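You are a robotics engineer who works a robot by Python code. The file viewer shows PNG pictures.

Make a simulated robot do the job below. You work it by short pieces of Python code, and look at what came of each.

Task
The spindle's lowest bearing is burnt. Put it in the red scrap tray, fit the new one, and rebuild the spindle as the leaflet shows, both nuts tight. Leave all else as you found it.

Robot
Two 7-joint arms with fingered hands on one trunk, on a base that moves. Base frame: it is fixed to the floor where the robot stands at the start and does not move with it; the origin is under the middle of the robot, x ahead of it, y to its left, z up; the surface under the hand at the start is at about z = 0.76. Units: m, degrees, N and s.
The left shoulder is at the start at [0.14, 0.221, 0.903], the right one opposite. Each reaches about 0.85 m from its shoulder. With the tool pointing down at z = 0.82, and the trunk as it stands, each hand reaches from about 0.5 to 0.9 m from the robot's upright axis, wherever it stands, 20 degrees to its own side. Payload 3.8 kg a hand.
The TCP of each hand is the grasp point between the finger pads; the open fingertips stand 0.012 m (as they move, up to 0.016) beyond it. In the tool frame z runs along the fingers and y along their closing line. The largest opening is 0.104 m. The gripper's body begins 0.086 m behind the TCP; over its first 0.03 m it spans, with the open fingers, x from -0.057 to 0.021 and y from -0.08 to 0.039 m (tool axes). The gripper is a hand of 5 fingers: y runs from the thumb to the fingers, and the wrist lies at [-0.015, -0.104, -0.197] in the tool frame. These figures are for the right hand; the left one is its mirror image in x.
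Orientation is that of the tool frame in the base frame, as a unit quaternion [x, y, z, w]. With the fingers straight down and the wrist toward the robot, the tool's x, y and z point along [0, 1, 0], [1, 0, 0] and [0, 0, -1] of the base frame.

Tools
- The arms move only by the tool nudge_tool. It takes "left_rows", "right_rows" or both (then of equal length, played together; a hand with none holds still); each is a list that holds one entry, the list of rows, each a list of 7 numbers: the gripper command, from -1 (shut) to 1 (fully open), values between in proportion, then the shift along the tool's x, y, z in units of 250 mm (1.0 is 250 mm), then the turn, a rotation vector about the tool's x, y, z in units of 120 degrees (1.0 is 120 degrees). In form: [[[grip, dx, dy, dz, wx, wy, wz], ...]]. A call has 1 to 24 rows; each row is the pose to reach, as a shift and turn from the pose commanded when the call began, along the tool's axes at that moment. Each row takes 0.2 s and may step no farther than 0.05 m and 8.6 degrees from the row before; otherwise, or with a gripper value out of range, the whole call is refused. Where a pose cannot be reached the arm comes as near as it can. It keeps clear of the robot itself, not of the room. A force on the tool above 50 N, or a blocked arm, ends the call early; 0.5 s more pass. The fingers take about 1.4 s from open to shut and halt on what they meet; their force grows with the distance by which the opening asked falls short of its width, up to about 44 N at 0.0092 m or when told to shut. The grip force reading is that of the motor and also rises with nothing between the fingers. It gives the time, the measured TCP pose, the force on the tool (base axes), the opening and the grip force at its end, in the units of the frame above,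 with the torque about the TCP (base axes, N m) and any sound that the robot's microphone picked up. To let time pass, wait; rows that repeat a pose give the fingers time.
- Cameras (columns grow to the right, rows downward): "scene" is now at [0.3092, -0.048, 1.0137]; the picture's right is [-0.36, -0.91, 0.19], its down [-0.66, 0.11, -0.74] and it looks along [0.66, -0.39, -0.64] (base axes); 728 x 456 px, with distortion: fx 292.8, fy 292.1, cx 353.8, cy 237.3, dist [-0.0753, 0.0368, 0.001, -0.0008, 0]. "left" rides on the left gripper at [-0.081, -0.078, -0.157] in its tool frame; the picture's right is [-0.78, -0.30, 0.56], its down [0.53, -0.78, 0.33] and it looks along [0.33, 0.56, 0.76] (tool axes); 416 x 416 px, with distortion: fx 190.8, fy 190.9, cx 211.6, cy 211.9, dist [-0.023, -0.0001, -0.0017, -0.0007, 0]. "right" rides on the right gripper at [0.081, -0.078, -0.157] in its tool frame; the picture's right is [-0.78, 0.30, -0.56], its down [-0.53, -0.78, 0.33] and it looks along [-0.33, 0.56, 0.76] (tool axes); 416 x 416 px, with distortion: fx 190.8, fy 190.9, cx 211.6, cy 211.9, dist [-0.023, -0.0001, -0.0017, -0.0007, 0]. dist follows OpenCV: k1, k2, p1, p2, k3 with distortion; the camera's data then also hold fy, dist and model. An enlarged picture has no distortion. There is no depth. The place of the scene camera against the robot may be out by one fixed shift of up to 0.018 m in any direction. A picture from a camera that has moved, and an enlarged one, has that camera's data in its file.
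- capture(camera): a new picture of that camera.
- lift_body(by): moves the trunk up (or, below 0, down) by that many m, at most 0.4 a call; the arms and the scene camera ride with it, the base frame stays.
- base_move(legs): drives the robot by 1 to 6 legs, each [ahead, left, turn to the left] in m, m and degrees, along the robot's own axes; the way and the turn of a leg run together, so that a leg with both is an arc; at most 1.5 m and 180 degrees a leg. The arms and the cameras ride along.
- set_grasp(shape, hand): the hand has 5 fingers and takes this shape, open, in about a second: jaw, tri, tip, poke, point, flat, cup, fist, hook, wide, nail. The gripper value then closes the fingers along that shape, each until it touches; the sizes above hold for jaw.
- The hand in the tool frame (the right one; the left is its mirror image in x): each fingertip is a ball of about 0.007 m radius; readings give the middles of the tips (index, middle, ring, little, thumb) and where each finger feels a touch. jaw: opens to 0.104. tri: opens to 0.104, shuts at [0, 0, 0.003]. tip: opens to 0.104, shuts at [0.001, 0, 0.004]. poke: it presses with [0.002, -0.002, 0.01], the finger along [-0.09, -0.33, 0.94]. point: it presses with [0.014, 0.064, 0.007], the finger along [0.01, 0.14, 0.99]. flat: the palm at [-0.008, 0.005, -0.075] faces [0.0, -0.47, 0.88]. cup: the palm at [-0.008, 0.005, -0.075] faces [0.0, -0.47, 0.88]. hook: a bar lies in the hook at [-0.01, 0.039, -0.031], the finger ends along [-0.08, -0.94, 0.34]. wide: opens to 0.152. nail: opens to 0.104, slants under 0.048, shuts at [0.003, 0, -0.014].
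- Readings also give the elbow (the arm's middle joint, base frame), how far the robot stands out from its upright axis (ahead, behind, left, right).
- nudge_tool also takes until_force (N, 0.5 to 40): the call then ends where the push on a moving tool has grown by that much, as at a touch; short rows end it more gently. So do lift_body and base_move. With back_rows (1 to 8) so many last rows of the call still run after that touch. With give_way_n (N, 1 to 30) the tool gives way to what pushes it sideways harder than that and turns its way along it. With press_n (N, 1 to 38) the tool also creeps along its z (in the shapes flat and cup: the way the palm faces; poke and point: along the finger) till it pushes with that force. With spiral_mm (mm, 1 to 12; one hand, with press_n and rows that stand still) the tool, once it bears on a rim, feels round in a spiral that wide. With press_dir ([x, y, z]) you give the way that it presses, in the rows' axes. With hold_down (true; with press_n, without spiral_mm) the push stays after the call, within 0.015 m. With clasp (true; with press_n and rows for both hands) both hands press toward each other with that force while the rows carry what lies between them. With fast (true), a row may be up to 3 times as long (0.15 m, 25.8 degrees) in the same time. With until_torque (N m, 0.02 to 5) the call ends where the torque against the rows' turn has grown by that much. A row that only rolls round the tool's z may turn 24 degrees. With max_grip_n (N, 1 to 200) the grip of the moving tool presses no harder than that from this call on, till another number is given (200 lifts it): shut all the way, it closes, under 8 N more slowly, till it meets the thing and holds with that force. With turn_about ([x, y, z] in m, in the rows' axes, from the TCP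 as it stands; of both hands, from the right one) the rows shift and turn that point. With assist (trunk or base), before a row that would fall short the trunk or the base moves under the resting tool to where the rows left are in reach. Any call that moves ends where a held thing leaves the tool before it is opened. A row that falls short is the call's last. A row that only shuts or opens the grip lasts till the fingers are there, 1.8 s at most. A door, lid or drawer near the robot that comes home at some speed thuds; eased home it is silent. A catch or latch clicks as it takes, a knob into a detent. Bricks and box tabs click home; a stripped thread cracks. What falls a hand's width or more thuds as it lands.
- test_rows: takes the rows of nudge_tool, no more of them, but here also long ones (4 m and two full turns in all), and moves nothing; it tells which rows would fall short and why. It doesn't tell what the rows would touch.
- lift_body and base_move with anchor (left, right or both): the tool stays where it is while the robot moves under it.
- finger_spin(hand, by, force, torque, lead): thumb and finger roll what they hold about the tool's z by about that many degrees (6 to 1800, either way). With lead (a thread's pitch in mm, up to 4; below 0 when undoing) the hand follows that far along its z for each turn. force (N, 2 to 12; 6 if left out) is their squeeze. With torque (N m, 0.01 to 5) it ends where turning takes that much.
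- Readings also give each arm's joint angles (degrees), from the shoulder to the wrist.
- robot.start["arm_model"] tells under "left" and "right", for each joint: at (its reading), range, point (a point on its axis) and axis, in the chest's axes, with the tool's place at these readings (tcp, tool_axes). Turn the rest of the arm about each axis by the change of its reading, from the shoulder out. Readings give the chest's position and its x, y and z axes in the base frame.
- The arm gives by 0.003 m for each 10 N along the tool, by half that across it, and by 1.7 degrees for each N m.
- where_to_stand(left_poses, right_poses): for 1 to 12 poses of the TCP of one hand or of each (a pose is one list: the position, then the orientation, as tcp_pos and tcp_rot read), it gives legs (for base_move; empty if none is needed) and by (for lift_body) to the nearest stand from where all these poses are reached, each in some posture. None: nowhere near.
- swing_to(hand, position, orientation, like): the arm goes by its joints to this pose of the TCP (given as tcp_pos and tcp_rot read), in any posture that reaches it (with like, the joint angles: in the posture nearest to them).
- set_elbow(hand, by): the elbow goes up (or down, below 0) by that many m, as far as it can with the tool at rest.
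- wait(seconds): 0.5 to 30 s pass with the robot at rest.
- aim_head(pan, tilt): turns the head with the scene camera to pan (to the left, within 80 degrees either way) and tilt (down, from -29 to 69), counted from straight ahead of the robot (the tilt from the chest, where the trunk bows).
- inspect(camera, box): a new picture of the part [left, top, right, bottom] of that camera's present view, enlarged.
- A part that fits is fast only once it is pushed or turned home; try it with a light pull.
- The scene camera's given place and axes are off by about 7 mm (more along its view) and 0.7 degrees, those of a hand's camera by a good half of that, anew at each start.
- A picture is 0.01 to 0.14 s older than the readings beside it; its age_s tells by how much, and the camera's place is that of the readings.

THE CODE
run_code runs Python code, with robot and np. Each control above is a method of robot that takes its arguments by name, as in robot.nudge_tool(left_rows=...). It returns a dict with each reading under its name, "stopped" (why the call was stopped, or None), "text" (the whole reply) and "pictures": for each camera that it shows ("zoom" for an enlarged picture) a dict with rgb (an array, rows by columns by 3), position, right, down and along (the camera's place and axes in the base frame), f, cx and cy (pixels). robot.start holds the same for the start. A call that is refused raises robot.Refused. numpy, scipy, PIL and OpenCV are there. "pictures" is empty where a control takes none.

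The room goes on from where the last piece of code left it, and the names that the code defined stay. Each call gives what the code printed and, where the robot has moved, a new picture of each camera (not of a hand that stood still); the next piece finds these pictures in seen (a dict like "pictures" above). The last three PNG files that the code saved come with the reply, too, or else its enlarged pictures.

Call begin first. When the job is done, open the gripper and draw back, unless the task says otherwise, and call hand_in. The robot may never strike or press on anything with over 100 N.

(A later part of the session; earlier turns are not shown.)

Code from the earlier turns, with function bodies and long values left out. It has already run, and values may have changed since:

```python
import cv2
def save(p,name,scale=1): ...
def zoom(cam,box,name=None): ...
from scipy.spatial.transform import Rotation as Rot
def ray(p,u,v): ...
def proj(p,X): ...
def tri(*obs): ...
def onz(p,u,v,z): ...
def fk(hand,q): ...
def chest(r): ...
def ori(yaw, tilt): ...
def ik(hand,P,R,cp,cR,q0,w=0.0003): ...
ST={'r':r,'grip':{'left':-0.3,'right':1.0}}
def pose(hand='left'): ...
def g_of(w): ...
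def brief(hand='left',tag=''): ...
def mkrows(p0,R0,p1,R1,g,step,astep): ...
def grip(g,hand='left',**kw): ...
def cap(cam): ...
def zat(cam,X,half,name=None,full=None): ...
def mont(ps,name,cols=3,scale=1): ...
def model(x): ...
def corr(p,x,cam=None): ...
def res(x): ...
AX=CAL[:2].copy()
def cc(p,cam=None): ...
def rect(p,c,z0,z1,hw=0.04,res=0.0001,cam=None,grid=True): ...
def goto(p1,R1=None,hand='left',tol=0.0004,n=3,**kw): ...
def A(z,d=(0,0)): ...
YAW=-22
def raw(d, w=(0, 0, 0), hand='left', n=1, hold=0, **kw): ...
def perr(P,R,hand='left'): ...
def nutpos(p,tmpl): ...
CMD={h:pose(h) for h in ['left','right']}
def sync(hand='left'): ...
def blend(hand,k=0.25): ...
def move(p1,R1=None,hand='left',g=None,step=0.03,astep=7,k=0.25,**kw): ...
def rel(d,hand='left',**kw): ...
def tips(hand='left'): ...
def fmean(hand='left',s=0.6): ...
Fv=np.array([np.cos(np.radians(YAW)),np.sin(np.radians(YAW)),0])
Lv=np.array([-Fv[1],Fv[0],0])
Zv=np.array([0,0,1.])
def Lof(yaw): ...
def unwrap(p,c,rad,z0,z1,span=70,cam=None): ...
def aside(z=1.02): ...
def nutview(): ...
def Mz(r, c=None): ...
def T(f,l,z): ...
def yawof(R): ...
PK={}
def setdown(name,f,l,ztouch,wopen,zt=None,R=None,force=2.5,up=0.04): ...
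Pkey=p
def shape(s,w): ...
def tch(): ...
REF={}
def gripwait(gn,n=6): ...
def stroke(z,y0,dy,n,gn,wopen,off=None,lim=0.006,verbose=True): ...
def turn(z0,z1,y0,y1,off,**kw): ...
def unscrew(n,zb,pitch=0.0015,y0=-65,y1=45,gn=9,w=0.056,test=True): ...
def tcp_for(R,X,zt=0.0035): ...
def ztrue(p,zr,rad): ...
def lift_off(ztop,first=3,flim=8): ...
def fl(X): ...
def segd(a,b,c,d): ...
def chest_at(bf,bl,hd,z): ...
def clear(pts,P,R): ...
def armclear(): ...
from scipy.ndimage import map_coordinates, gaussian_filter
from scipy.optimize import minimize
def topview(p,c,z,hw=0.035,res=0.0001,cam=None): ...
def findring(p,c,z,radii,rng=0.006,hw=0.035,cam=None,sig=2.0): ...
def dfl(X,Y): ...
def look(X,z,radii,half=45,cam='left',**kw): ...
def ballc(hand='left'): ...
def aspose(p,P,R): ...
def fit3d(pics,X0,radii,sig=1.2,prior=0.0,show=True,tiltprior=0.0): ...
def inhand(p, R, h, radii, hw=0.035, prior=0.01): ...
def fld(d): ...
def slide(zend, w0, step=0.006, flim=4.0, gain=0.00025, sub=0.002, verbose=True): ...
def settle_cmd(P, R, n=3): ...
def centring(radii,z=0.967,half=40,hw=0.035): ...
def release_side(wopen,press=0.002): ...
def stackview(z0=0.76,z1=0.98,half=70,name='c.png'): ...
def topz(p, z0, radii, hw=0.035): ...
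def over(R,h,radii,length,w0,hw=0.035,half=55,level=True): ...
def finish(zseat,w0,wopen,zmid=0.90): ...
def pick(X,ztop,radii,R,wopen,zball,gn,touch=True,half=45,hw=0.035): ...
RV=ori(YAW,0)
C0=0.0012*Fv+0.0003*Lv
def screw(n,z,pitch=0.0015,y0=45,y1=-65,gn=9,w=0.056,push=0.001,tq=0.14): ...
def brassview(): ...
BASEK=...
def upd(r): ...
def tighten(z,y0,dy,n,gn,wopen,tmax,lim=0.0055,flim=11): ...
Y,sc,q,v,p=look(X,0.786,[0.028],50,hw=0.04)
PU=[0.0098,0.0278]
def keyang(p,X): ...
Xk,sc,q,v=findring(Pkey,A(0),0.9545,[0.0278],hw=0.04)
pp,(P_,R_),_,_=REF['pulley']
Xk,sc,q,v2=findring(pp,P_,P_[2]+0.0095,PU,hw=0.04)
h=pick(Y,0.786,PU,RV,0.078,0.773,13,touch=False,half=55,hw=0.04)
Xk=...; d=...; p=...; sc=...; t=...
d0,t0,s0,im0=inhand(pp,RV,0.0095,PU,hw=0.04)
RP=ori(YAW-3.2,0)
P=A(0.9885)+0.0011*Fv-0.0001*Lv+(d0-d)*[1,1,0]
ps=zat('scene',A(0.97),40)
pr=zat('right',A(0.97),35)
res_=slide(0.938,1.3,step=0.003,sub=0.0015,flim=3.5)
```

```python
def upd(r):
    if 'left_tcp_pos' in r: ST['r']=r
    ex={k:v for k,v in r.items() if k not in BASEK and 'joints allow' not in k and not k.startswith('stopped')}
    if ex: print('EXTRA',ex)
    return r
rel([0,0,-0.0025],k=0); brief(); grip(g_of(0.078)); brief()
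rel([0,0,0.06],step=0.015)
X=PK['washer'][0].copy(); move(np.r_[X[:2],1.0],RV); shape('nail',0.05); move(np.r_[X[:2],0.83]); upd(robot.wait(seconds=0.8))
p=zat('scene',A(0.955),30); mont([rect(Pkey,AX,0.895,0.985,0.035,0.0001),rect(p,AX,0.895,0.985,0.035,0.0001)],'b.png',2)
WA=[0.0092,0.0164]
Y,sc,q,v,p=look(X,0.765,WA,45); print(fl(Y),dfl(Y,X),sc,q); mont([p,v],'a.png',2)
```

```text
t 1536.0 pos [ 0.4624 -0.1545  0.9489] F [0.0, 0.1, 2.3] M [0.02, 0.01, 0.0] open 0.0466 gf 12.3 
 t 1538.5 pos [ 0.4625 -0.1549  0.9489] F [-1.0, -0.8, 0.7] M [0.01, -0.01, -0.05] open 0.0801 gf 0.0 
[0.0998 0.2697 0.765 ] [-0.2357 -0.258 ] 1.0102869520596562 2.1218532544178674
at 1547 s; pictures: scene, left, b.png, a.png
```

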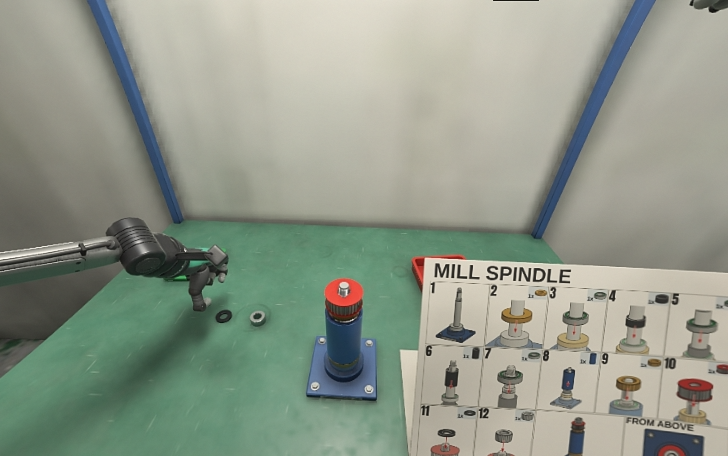

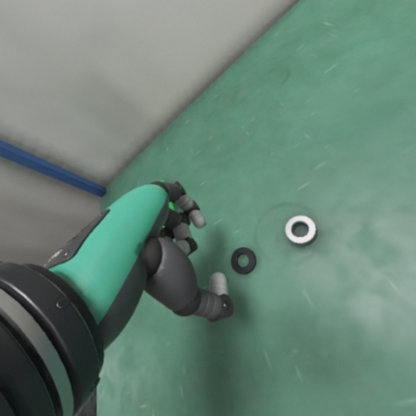

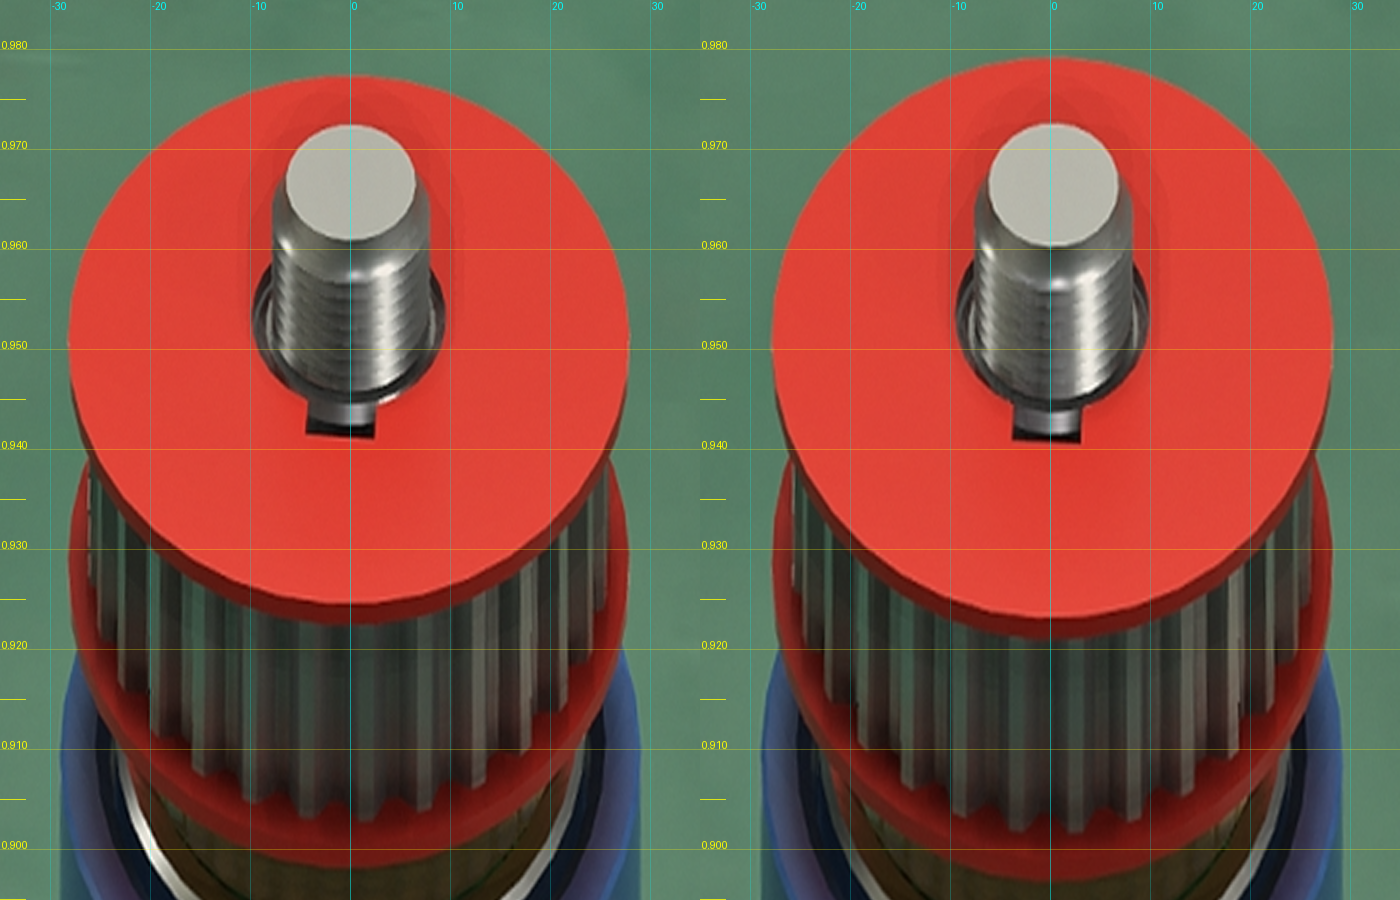

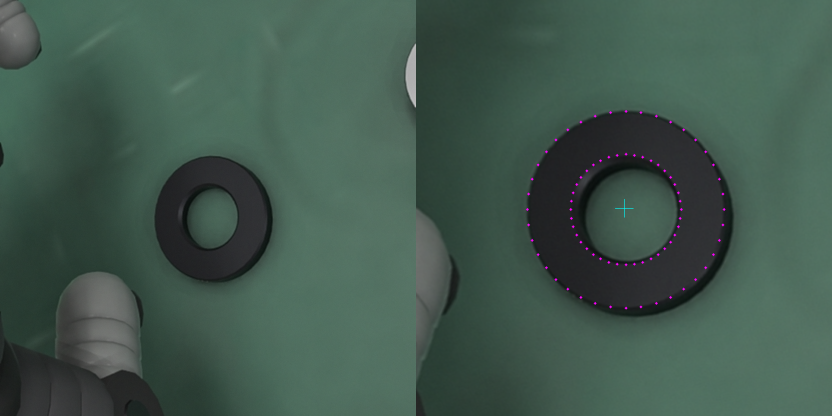

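```python
move(np.r_[Y[:2],0.785],g=g_of(0.044)); move(np.r_[Y[:2],0.765],step=0.01)
upd(robot.wait(seconds=0.5)); p=zat('left',Y,45); P,Rm=CMD['left']; Y2,sc,q,v=findring(aspose(p,P,Rm),Y,0.765,WA); e=(Y2-P)*[1,1,0]; print('offset',fld(e),sc,q)
if 0.0008<np.linalg.norm(e)<0.005: rel(0.8*e,k=0)
P=CMD['left'][0].copy(); r=rel([0,0,-0.016],step=0.002,until_force=2.5); brief(); print(tch())
r=grip(-1,max_grip_n=5,press_n=2); sync(); CMD['left']=(np.r_[P[:2],CMD['left'][0][2]],RV); brief(); print(tips(),tch()); zg=pose()[0][2]
rel([0,0,0.012],step=0.004); rel([0,0,0.024],step=0.008); brief(); print(tch()); upd(robot.wait(seconds=0.5))
mont([v,zat('left',pose()[0],45)],'a.png',2)
t=ST['r'].get('left_touch') or [None]*5
if t[0] is not None and t[4] is not None:
    d,t,im=over(RV,0.7655-zg,WA,0.005,0.2,half=45); upd(robot.wait(seconds=0.7)); brief()
    ps=zat('scene',A(0.97),35); pr=zat('right',A(0.97),35)
    mont([rect(ps,AX,0.93,1.01,0.03,0.00012),rect(pr,AX,0.93,1.01,0.03,0.00012),im],'b.png',3)
```

```text
offset [-0.2  0.3  0. ] 0.9923965657236125 2.079150960277546
stopped: stopped in row 8 (left hand): the force on the tool changed by as much as was asked; the commanded pose now lies on the row's line, as far along as the tool got
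 t 1550.8 pos [0.6563 0.0611 0.753 ] F [0.1, -0.5, 0.9] M [-0.02, -0.02, -0.04] open 0.0443 gf 0.0 STOP stopped in row 8 (left hand): the force on the tool changed by as much as was asked; the commanded pose now lies on the row's line, as far along as the tool got
[[-5.6, 26.9, -5.8], None, None, None, None]
 t 1552.3 pos [0.6561 0.0613 0.7532] F [0.4, 1.7, 1.7] M [-0.03, 0.0, 0.02] open 0.028 gf 5.5 
(array([-0.001 ,  0.0216, -0.0138]), array([-0.0013, -0.023 , -0.0147])) [[0.3, 16.0, -9.5], None, None, None, [0.3, -17.0, -8.3]]
 t 1554.5 pos [0.6567 0.0594 0.7893] F [1.2, 0.7, 0.6] M [0.02, -0.02, 0.0] open 0.0273 gf 4.8 
[[1.0, 16.0, -8.3], None, None, None, [2.3, -16.8, -6.4]]
 t 1560.1 pos [ 0.4633 -0.1517  0.9829] F [-0.3, 0.0, -1.3] M [-0.02, -0.03, 0.01] open 0.0274 gf 5.3 
in hand [-6.9 -5.4 13.2] tilt [ 0.4 -7.7] 2.9
cmd [7.8 5.4]
 t 1563.1 pos [ 0.4723 -0.1509  0.9709] F [-0.5, 0.3, -0.6] M [0.02, 0.0, 0.02] open 0.0273 gf 5.3
at 1563 s; pictures: scene, left, a.png, b.png
```

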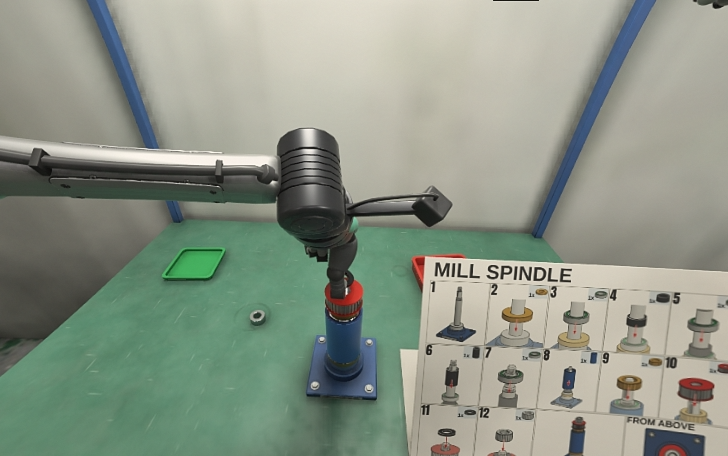

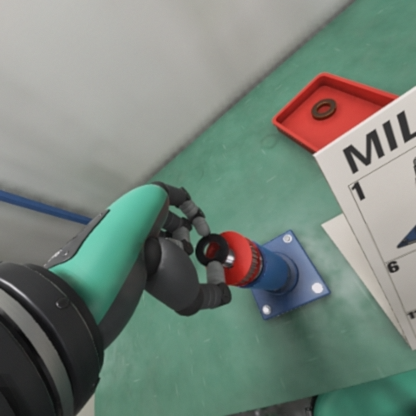

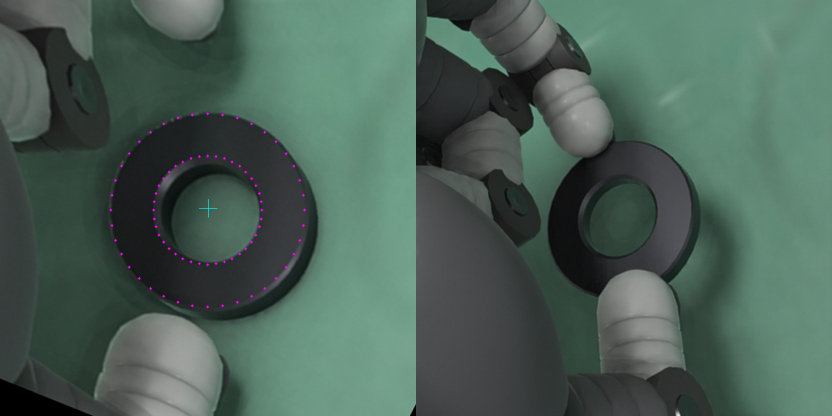

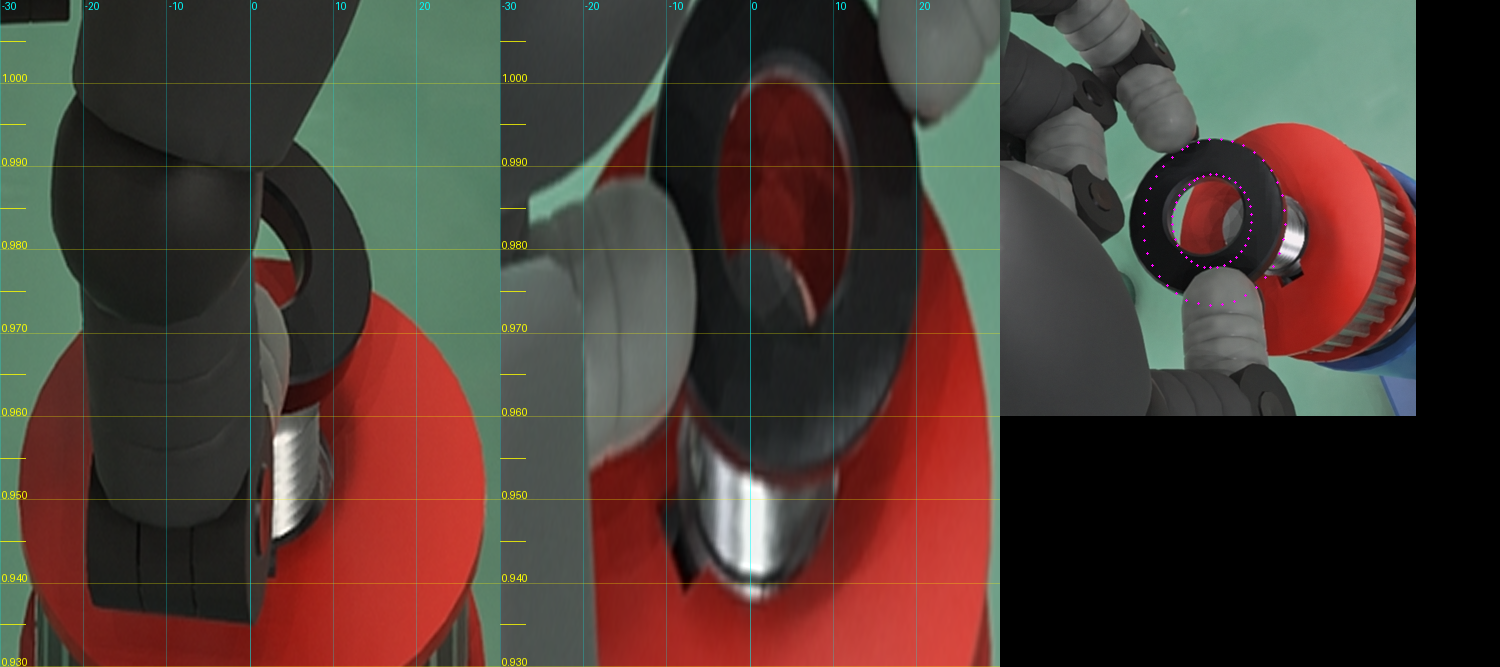

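```python
def fitwide(p,P,R,h,radii,tilts=(0,10,20,30)):
    q=aspose(p,P,R); qc=cc(q); im=np.asarray(p['rgb']).astype(float); g=[gaussian_filter(im[...,k],1.3) for k in range(3)]
    GX=[np.gradient(a,axis=1) for a in g]; GY=[np.gradient(a,axis=0) for a in g]; th=np.linspace(0,2*np.pi,90,endpoint=False)
    X0=P+np.array([0,0,h])
    def pts(v,rad):
        Rm=Rot.from_rotvec(np.radians(v[3])*Fv+np.radians(v[4])*Lv).as_matrix()
        return X0+0.001*(v[0]*Fv+v[1]*Lv+v[2]*Zv)+rad*(np.outer(np.cos(th),Rm@Fv)+np.outer(np.sin(th),Rm@Lv))
    def sc(v):
        t=0
        for rad in radii:
            uv=proj(qc,pts(v,rad)); tg=np.roll(uv,-1,0)-np.roll(uv,1,0); tg/=np.linalg.norm(tg,axis=1)[:,None]
            gr=np.stack([map_coordinates(GX[k],uv.T[::-1],order=1)*tg[:,1]-map_coordinates(GY[k],uv.T[::-1],order=1)*tg[:,0] for k in range(3)])
            t+=np.sqrt(np.linalg.norm(gr,axis=0)+1e-6).mean()
        return -t/len(radii)+0.02*v[2]**2+0.001*v[4]**2
    c=sorted([(sc([a,b,0,t,0]),a,b,t) for a in np.arange(-4,4.1,0.5) for b in np.arange(-4,4.1,0.5) for t in tilts])[:4]; best=None
    for _,a,b,t in c:
        s=minimize(sc,[a,b,0,t,0],method='Nelder-Mead',options={'initial_simplex':np.array([a,b,0,t,0])+np.vstack([np.zeros(5),np.diag([.3,.3,.6,3,2])]),'maxfev':500})
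        if best is None or s.fun<best.fun: best=s
    o=np.asarray(p['rgb']).copy()
    for rad in radii:
        for u in proj(qc,pts(best.x,rad))[::2]: cv2.circle(o,(int(round(u[0])),int(round(u[1]))),1,(255,0,255),-1)
    return best.x,-best.fun,o
rel([0,0,0.012]); move(A(0.99)+0.06*Lv+C0); upd(robot.wait(seconds=0.6))
p=zat('left',pose()[0]+0.01*Zv,35); v,s,o=fitwide(p,*CMD['left'],0.011,WA); print(v.round(1),s); print(tch())
mont([o,zat('right',pose()[0]+0.01*Zv,35)],'a.png',2,1.5); zat('scene',pose()[0]+0.01*Zv,35,'b.png');
```

```text
[-2.5 -3.9  0.2 19.2  5.5] 3.963739808195844
[[2.0, 15.7, -7.8], None, None, None, [1.4, -17.2, -6.8]]
at 1565 s; pictures: scene, left, a.png, b.png
```

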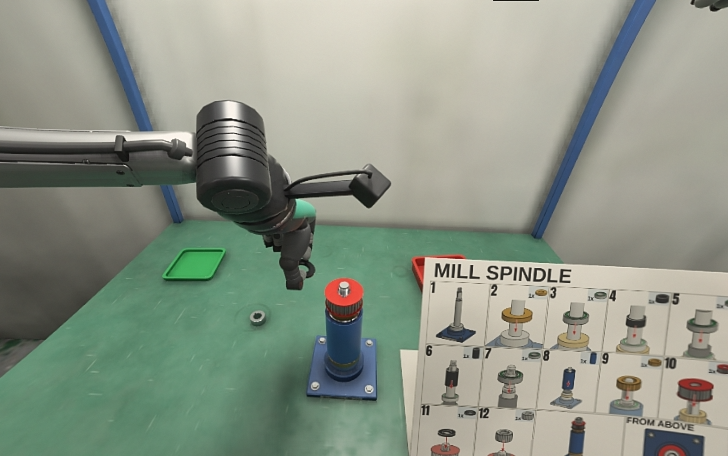

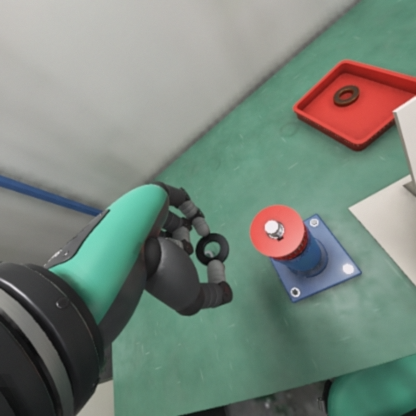

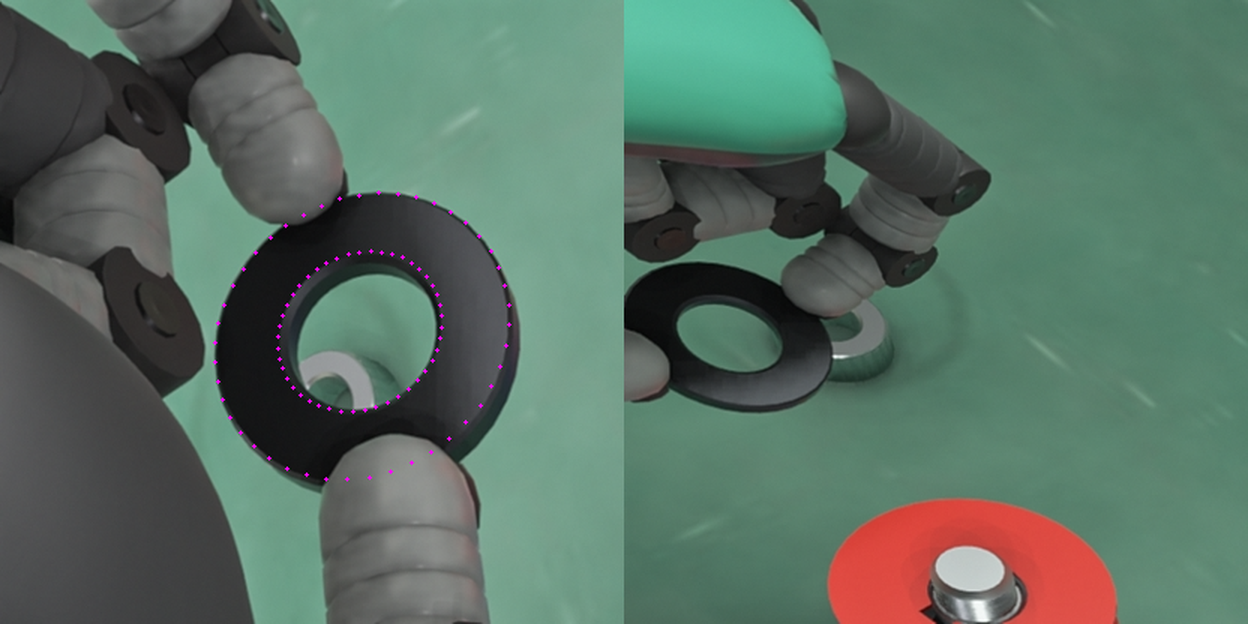

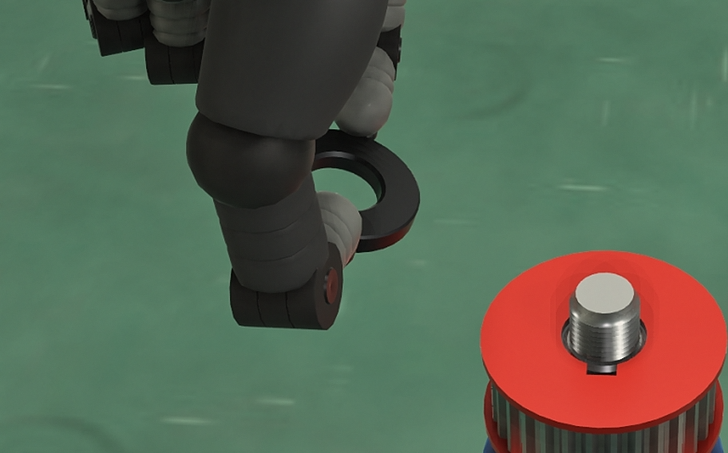

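```python
Rq=Rot.from_rotvec(np.radians(-18)*Fv+np.radians(-3)*Lv).as_matrix(); RW=Rq@RV
dW=Rq@(0.001*(v[0]*Fv+v[1]*Lv+(11+v[2])*Zv)); print(fld(dW))
move(A(0.995)+0.0009*Fv-dW,RW); settle_cmd(A(0.979)+0.0009*Fv-dW,RW); upd(robot.wait(seconds=0.7)); brief()
p=zat('left',A(0.975),35); v2,s,o=fitwide(p,*CMD['left'],dW[2],WA,tilts=(-8,0,8)); print(v2.round(1),s)
ps=zat('scene',A(0.97),35); pr=zat('right',A(0.97),35)
mont([rect(ps,AX,0.94,1.00,0.03,0.00012),rect(pr,AX,0.94,1.02,0.03,0.00012),o],'b.png',3)
```

```text
[-3.1 -0.3 11.7]
 t 1569.4 pos [ 0.4645 -0.1538  0.9654] F [-0.3, 0.4, -0.4] M [0.0, -0.01, -0.02] open 0.0265 gf 4.7 
[-2.5  0.2 -2.4  4.7 -1.6] 4.245866058675113
at 1569 s; pictures: scene, left, b.png
```

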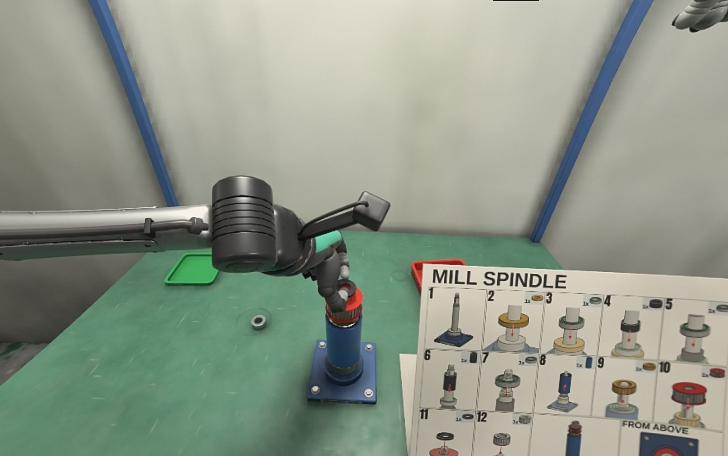

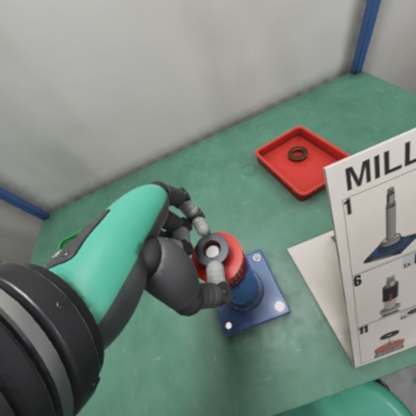

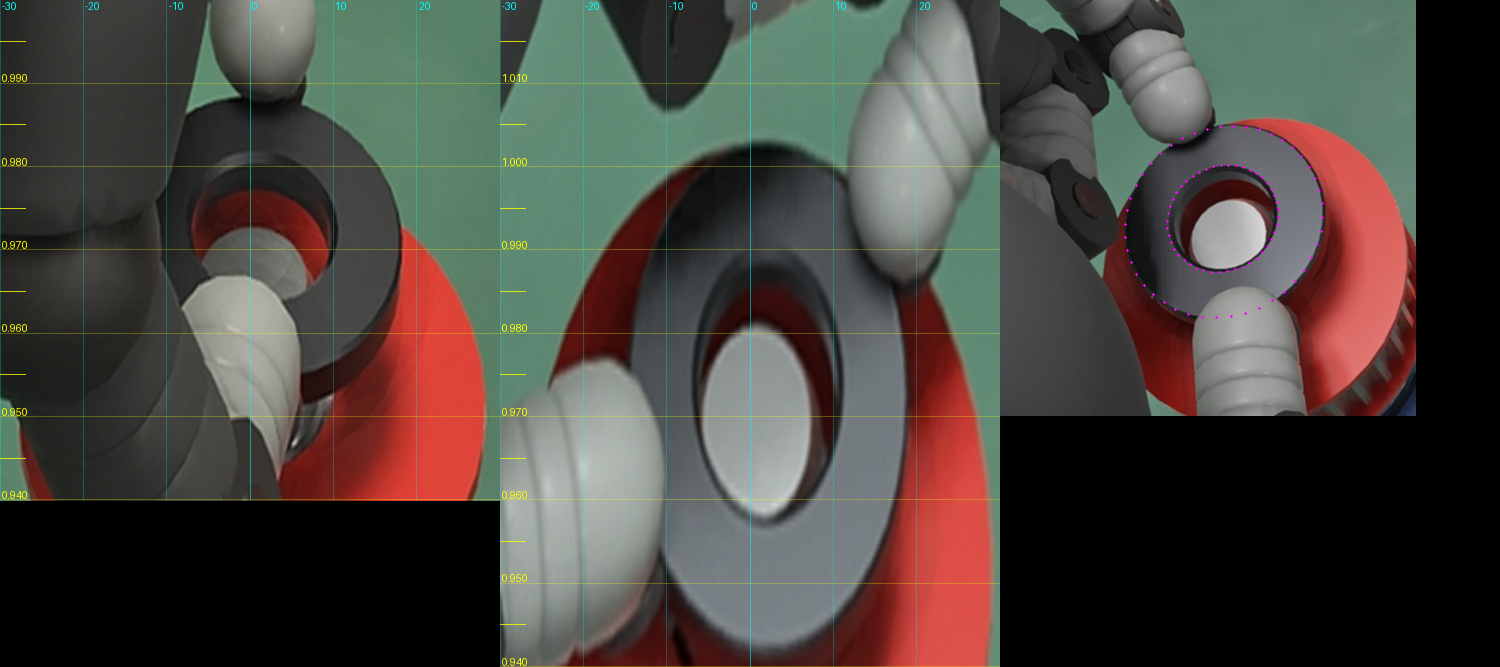

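```python
rel(0.001*Lv-0.0006*Fv,k=0)
res_=slide(0.948,0.3,step=0.002,sub=0.001,flim=2.5); print(res_,pose()[0],tch()); upd(robot.wait(seconds=0.5))
mont([zat('left',A(0.96),40),zat('right',A(0.96),35)],'c.png',2); zat('scene',A(0.96),30,'b.png');
```

```text
z 0.9652 xy [ 2.2 -1.1] cmd [3.1 1.2] F [-0.2 -0.6 -0.4] gf 5.1 0.0267
z 0.9630 xy [ 2.5 -1.3] cmd [3.1 1.2] F [ 0.3 -0.1 -0.8] gf 5.4 0.0267
z 0.9599 xy [ 2.7 -0.5] cmd [3.1 1.2] F [ 0.  -0.6 -0.5] gf 4.6 0.0267
z 0.9594 xy [ 3.4 -0.7] cmd [3.1 1.2] F [ 0.7 -0.1  0.2] gf 5.0 0.0267
z 0.9575 xy [2.3 1.8] cmd [3.1 1.2] F [-0.  -0.4  0.5] gf 4.6 0.0267
z 0.9546 xy [3.7 0.2] cmd [3.1 1.2] F [-0.9 -0.1  0.8] gf 5.4 0.0267
z 0.9528 xy [3.3 0. ] cmd [3.1 1.2] F [-1.1  0.9  1.8] gf 5.0 0.0265
z 0.9528 xy [3.4 0.4] cmd [3.1 1.2] F [-0.   0.3  2.3] gf 4.8 0.0268
stopped: stopped in row 2 (left hand): the force on the tool changed by as much as was asked; the commanded pose now lies on the row's line, as far along as the tool got
z 0.9523 xy [3.3 0.5] cmd [3.3 0.5] F [0.3 0.  2.4] gf 5.0 0.0268
stop [ 0.4654 -0.1532  0.9523] [[1.2, 16.4, -8.0], None, None, None, [0.7, -16.8, -8.2]]
at 1577 s; pictures: scene, left, c.png, b.png
```

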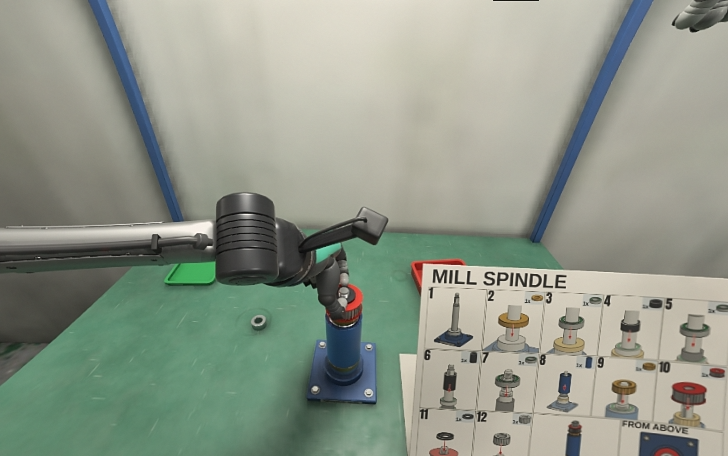

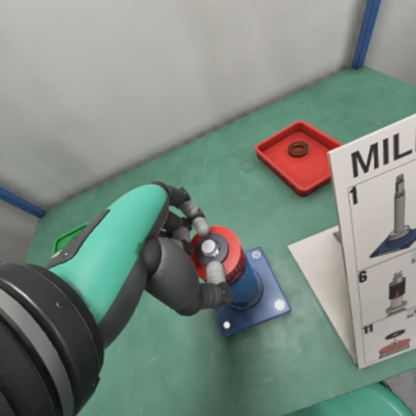

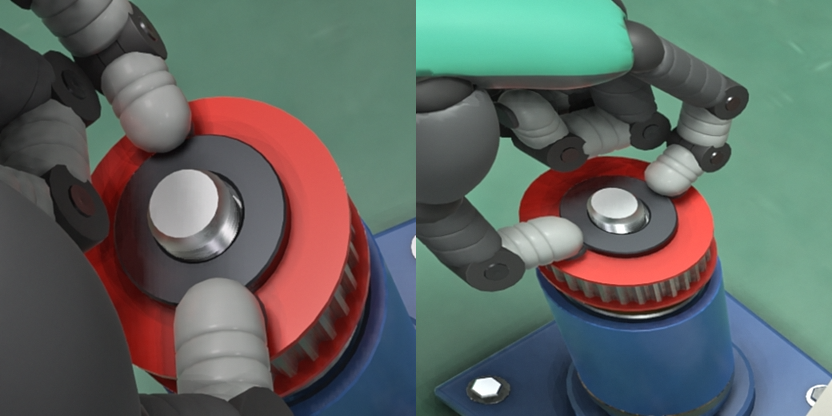

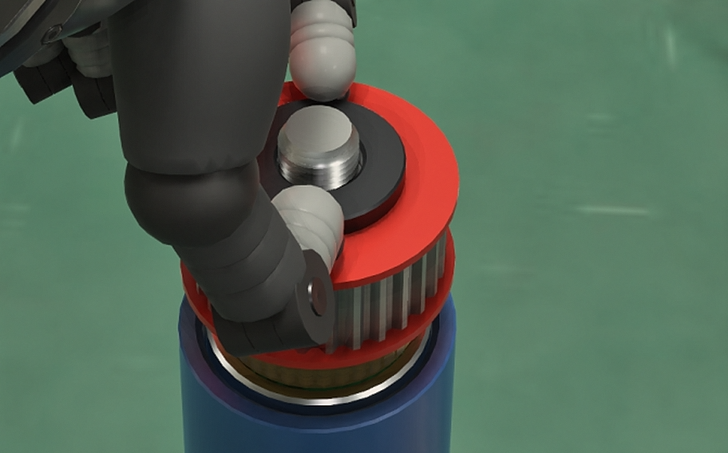

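```python
rel([0,0,0.0007],k=0); grip(g_of(0.044)); brief(); rel([0,0,0.05],step=0.01)
X=PK['nut'].copy(); move(np.r_[X[:2],1.0],RV); shape('tri',0.054); move(np.r_[X[:2],0.85]); upd(robot.wait(seconds=0.8))
p=zat('scene',A(0.96),30); save({'rgb':rect(p,AX,0.93,0.985)},'c.png')
NU=[0.0092,0.015]
Y,sc,q,vv,p=look(X,0.7755,NU,45); print(fl(Y),dfl(Y,X),sc,q)
h=pick(Y,0.7755,NU,RV,0.054,0.770,9,touch=False); print(h)
```

```text
t 1579.5 pos [ 0.4656 -0.1533  0.953 ] F [1.5, -0.3, 0.4] M [0.0, 0.01, 0.01] open 0.0431 gf 0.0 
[0.0953 0.191  0.7755] [-4.7185  1.0447] 1.0065845339658206 2.8540325404542646
seen [0.0958 0.1915 0.7755] [0.5 0.5] sc 1.000 q 3.06
 t 1591.4 pos [ 0.624  -0.0118  0.7722] F [-0.5, 0.0, 1.2] M [0.01, -0.01, 0.02] open 0.0544 gf 0.0 
offset [-1.   0.1  0. ] sc 1.000 q 3.49
 t 1595.3 pos [ 0.624  -0.0119  0.7723] F [-0.5, 0.6, 0.3] M [-0.01, -0.03, 0.0] open 0.0224 gf 9.2 
(array([-0.009 ,  0.0154,  0.005 ]), array([ 0.    , -0.0222,  0.0022])) [[-7.0, 11.7, 3.3], [6.4, 11.6, 4.2], None, None, [-0.9, -15.6, 2.7]]
 t 1597.4 pos [ 0.624  -0.0098  0.8128] F [0.3, 0.1, -0.4] M [-0.02, -0.05, -0.04] open 0.022 gf 9.2 
[[-7.1, 12.7, 3.9], [7.3, 11.5, 4.0], None, None, [-0.1, -16.2, 2.9]]
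0.0023250000000000215
at 1598 s; pictures: scene, left, c.png, a.png
```

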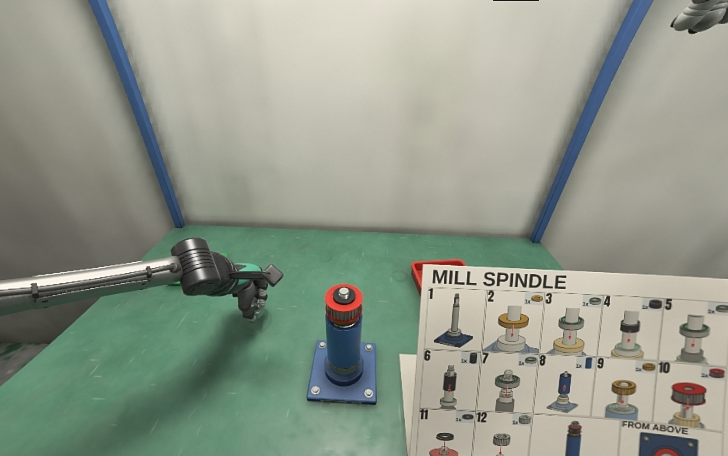

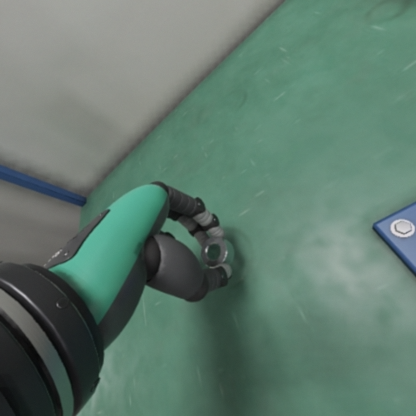

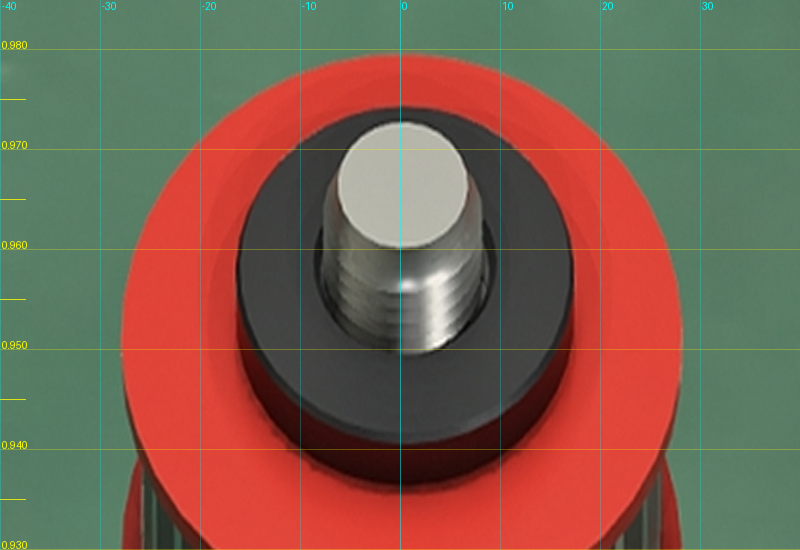

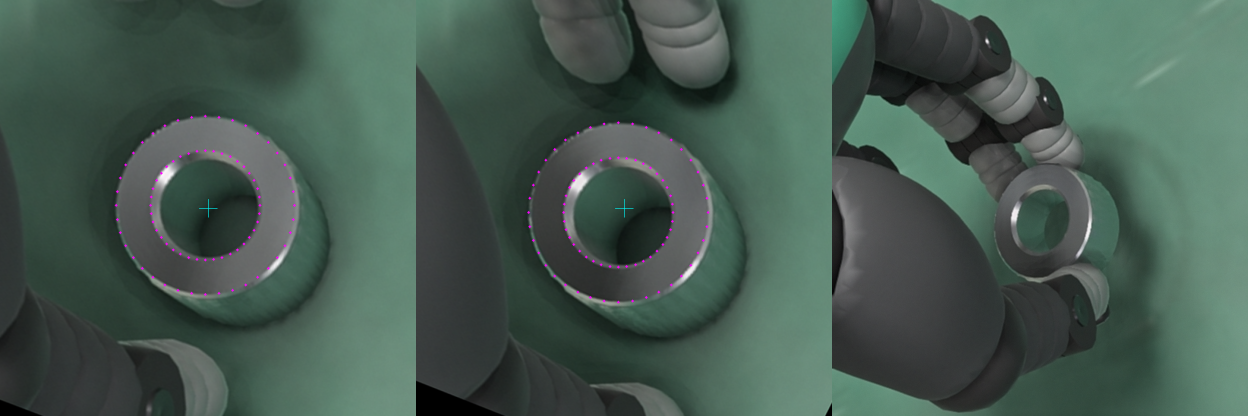

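```python
RN=ori(-58,0)
rel([0,0,0.19]); move(T(0.03,0.1,1.01),RN)
d,t,im=over(RN,0.001,NU,0.016,0.7,half=45)
move(np.r_[CMD['left'][0][:2],0.9865],k=0); upd(robot.wait(seconds=0.8)); brief()
ps=zat('scene',A(0.97),35); pr=zat('right',A(0.97),35)
mont([rect(ps,AX,0.93,1.01,0.03,0.00012),rect(pr,AX,0.92,1.02,0.03,0.00012),im],'b.png',3); print(fl(cc(ps)['position']),fl(cc(pr)['position']))
```

```text
t 1603.5 pos [ 0.4628 -0.1511  1.005 ] F [-0.2, 0.7, -1.0] M [0.02, -0.01, -0.02] open 0.0223 gf 8.6 
in hand [-0.8  1.4  1.7] tilt [1.3 1.1] 4.55
cmd [ 1.7 -1.4]
 t 1607.3 pos [ 0.4641 -0.1538  0.9859] F [-0.3, -0.1, -0.2] M [0.02, 0.01, 0.01] open 0.0216 gf 8.7 
[-0.3074 -0.0242  1.2654] [-0.1437 -0.2323  1.454 ]
at 1607 s; pictures: scene, left, b.png
```

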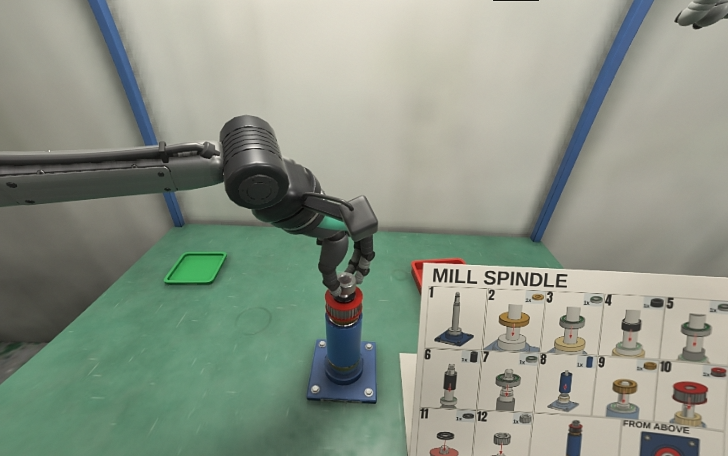

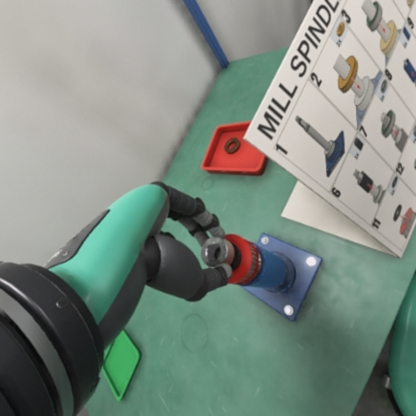

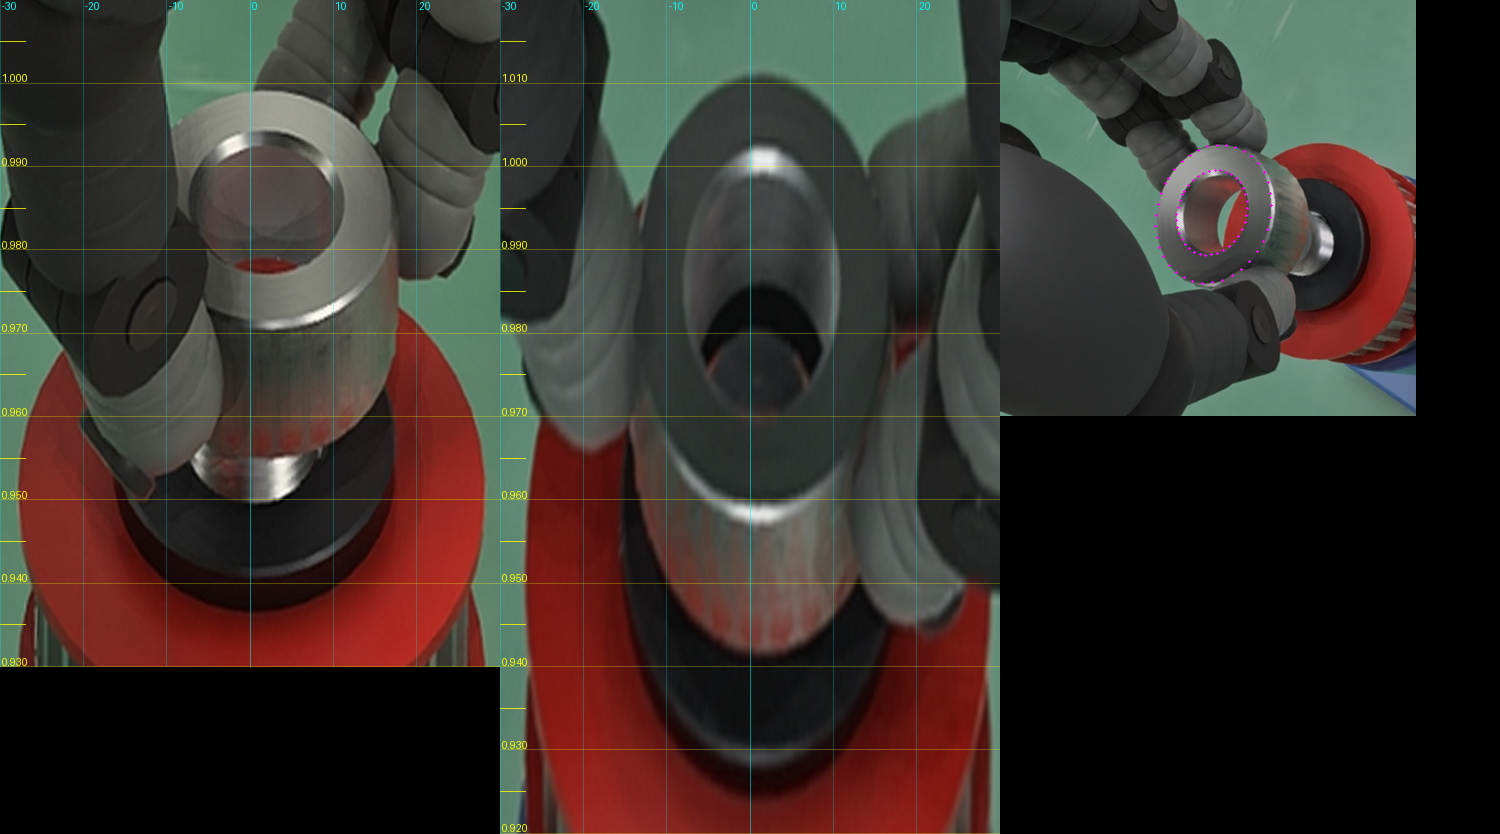

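```python
rel(0.0014*Lv+0.0005*Fv,k=0)
res_=slide(0.974,0.6,step=0.002,sub=0.001,flim=2.5); print(res_,pose()[0],tch()); upd(robot.wait(seconds=0.6))
ps=zat('scene',A(0.97),35); pr=zat('right',A(0.97),35)
mont([rect(ps,AX,0.93,1.01,0.03,0.00012),rect(pr,AX,0.92,1.02,0.03,0.00012)],'b.png',2)
```

```text
z 0.9844 xy [2.4 0.6] cmd [ 2.3 -0.1] F [ 0.4 -0.5  0.1] gf 8.6 0.0216
z 0.9821 xy [ 3.5 -0.1] cmd [ 2.3 -0.1] F [-0.3 -0.2 -0.4] gf 9.0 0.0216
z 0.9808 xy [2.4 2. ] cmd [ 2.3 -0.1] F [-0.4  1.3  0. ] gf 9.0 0.0213
stopped: stopped in row 2 (left hand): the force on the tool changed by as much as was asked; the commanded pose now lies on the row's line, as far along as the tool got
z 0.9806 xy [2. 2.] cmd [2. 2.] F [-0.4  0.6  0.6] gf 9.3 0.0232
stop [ 0.4647 -0.1513  0.9806] [[-6.3, 11.9, 4.3], [5.8, 13.1, 3.1], None, None, [0.3, -16.2, 2.8]]
at 1612 s; pictures: scene, left, b.png
```

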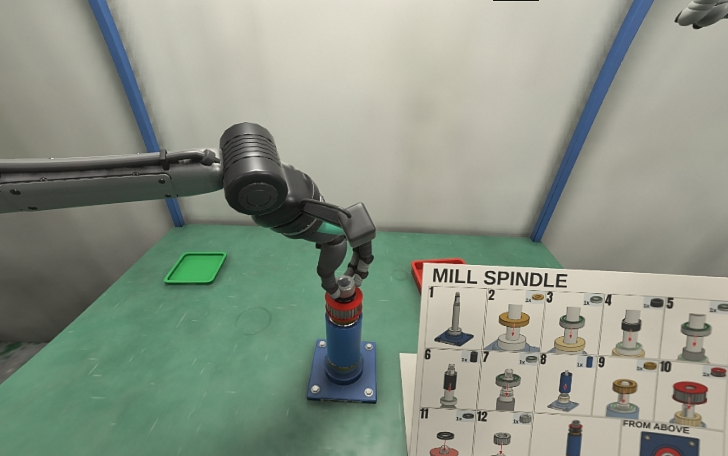

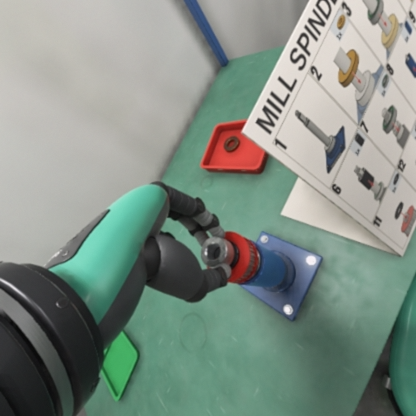

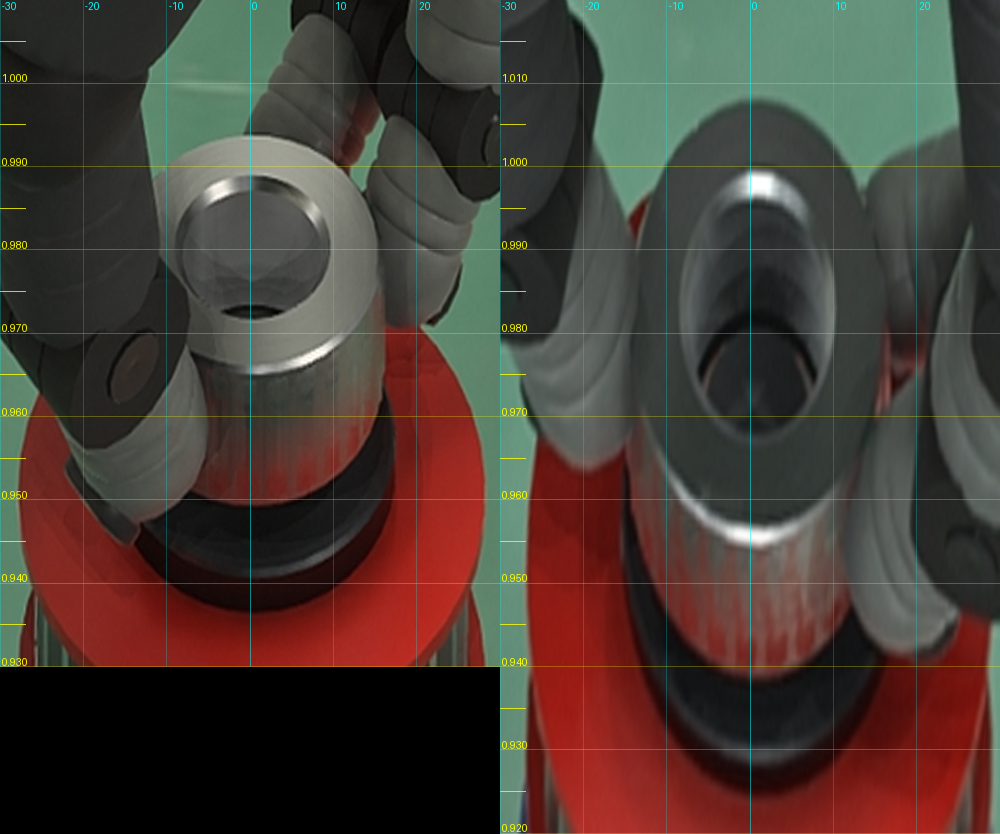

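```python
NC=A(0)+0.0013*Fv+0.0006*Lv; dT=np.array([0.0004,-0.0014,0])
def orbit(y,z,**kw):
    R=ori(y,0); P=NC-R@dT; P[2]=z; r=move(P,R,astep=5,k=0,**kw); print('yaw',y,'z',pose()[0][2],'F',r['left_force'],'Mz %.2f'%Mz(r)); return r
for y in [-35,-10,15,45]: r=orbit(y,0.980)
r=orbit(45,0.9785)
for y,z in [(20,0.9784),(-5,0.9783),(-35,0.9782),(-65,0.978)]:
    r=orbit(y,z,until_torque=0.12)
    if r['stopped']: break
F0=fmean()[0][2]; rel([0,0,0.004],k=0); print('pull',F0,fmean()[0][2],pose()[0][2]); rel([0,0,-0.003],k=0); print(tch())
mont([zat('left',A(0.975),40),zat('right',A(0.97),35)],'c.png',2);
```

```text
yaw -35 z 0.9792 F [1.4, 1.9, 1.2] Mz -0.14
yaw -10 z 0.9797 F [-2.0, -5.5, -1.1] Mz -0.18
yaw 15 z 0.9805 F [0.2, -3.5, -0.4] Mz -0.09
yaw 45 z 0.9804 F [0.8, -4.0, 1.0] Mz -0.24
yaw 45 z 0.9799 F [1.6, -2.9, 2.3] Mz -0.20
yaw 20 z 0.9797 F [0.2, 2.1, 4.1] Mz 0.03
yaw -5 z 0.9794 F [-1.8, 1.3, 1.5] Mz 0.01
yaw -35 z 0.9778 F [-1.7, 0.8, 3.9] Mz 0.02
yaw -65 z 0.9783 F [-0.9, 2.0, 3.6] Mz 0.01
pull 2.3 -6.0 0.9795
[[-6.1, 11.9, 4.0], [7.8, 12.5, 4.3], None, None, [-0.2, -16.4, 3.0]]
at 1627 s; pictures: scene, left, c.png
```

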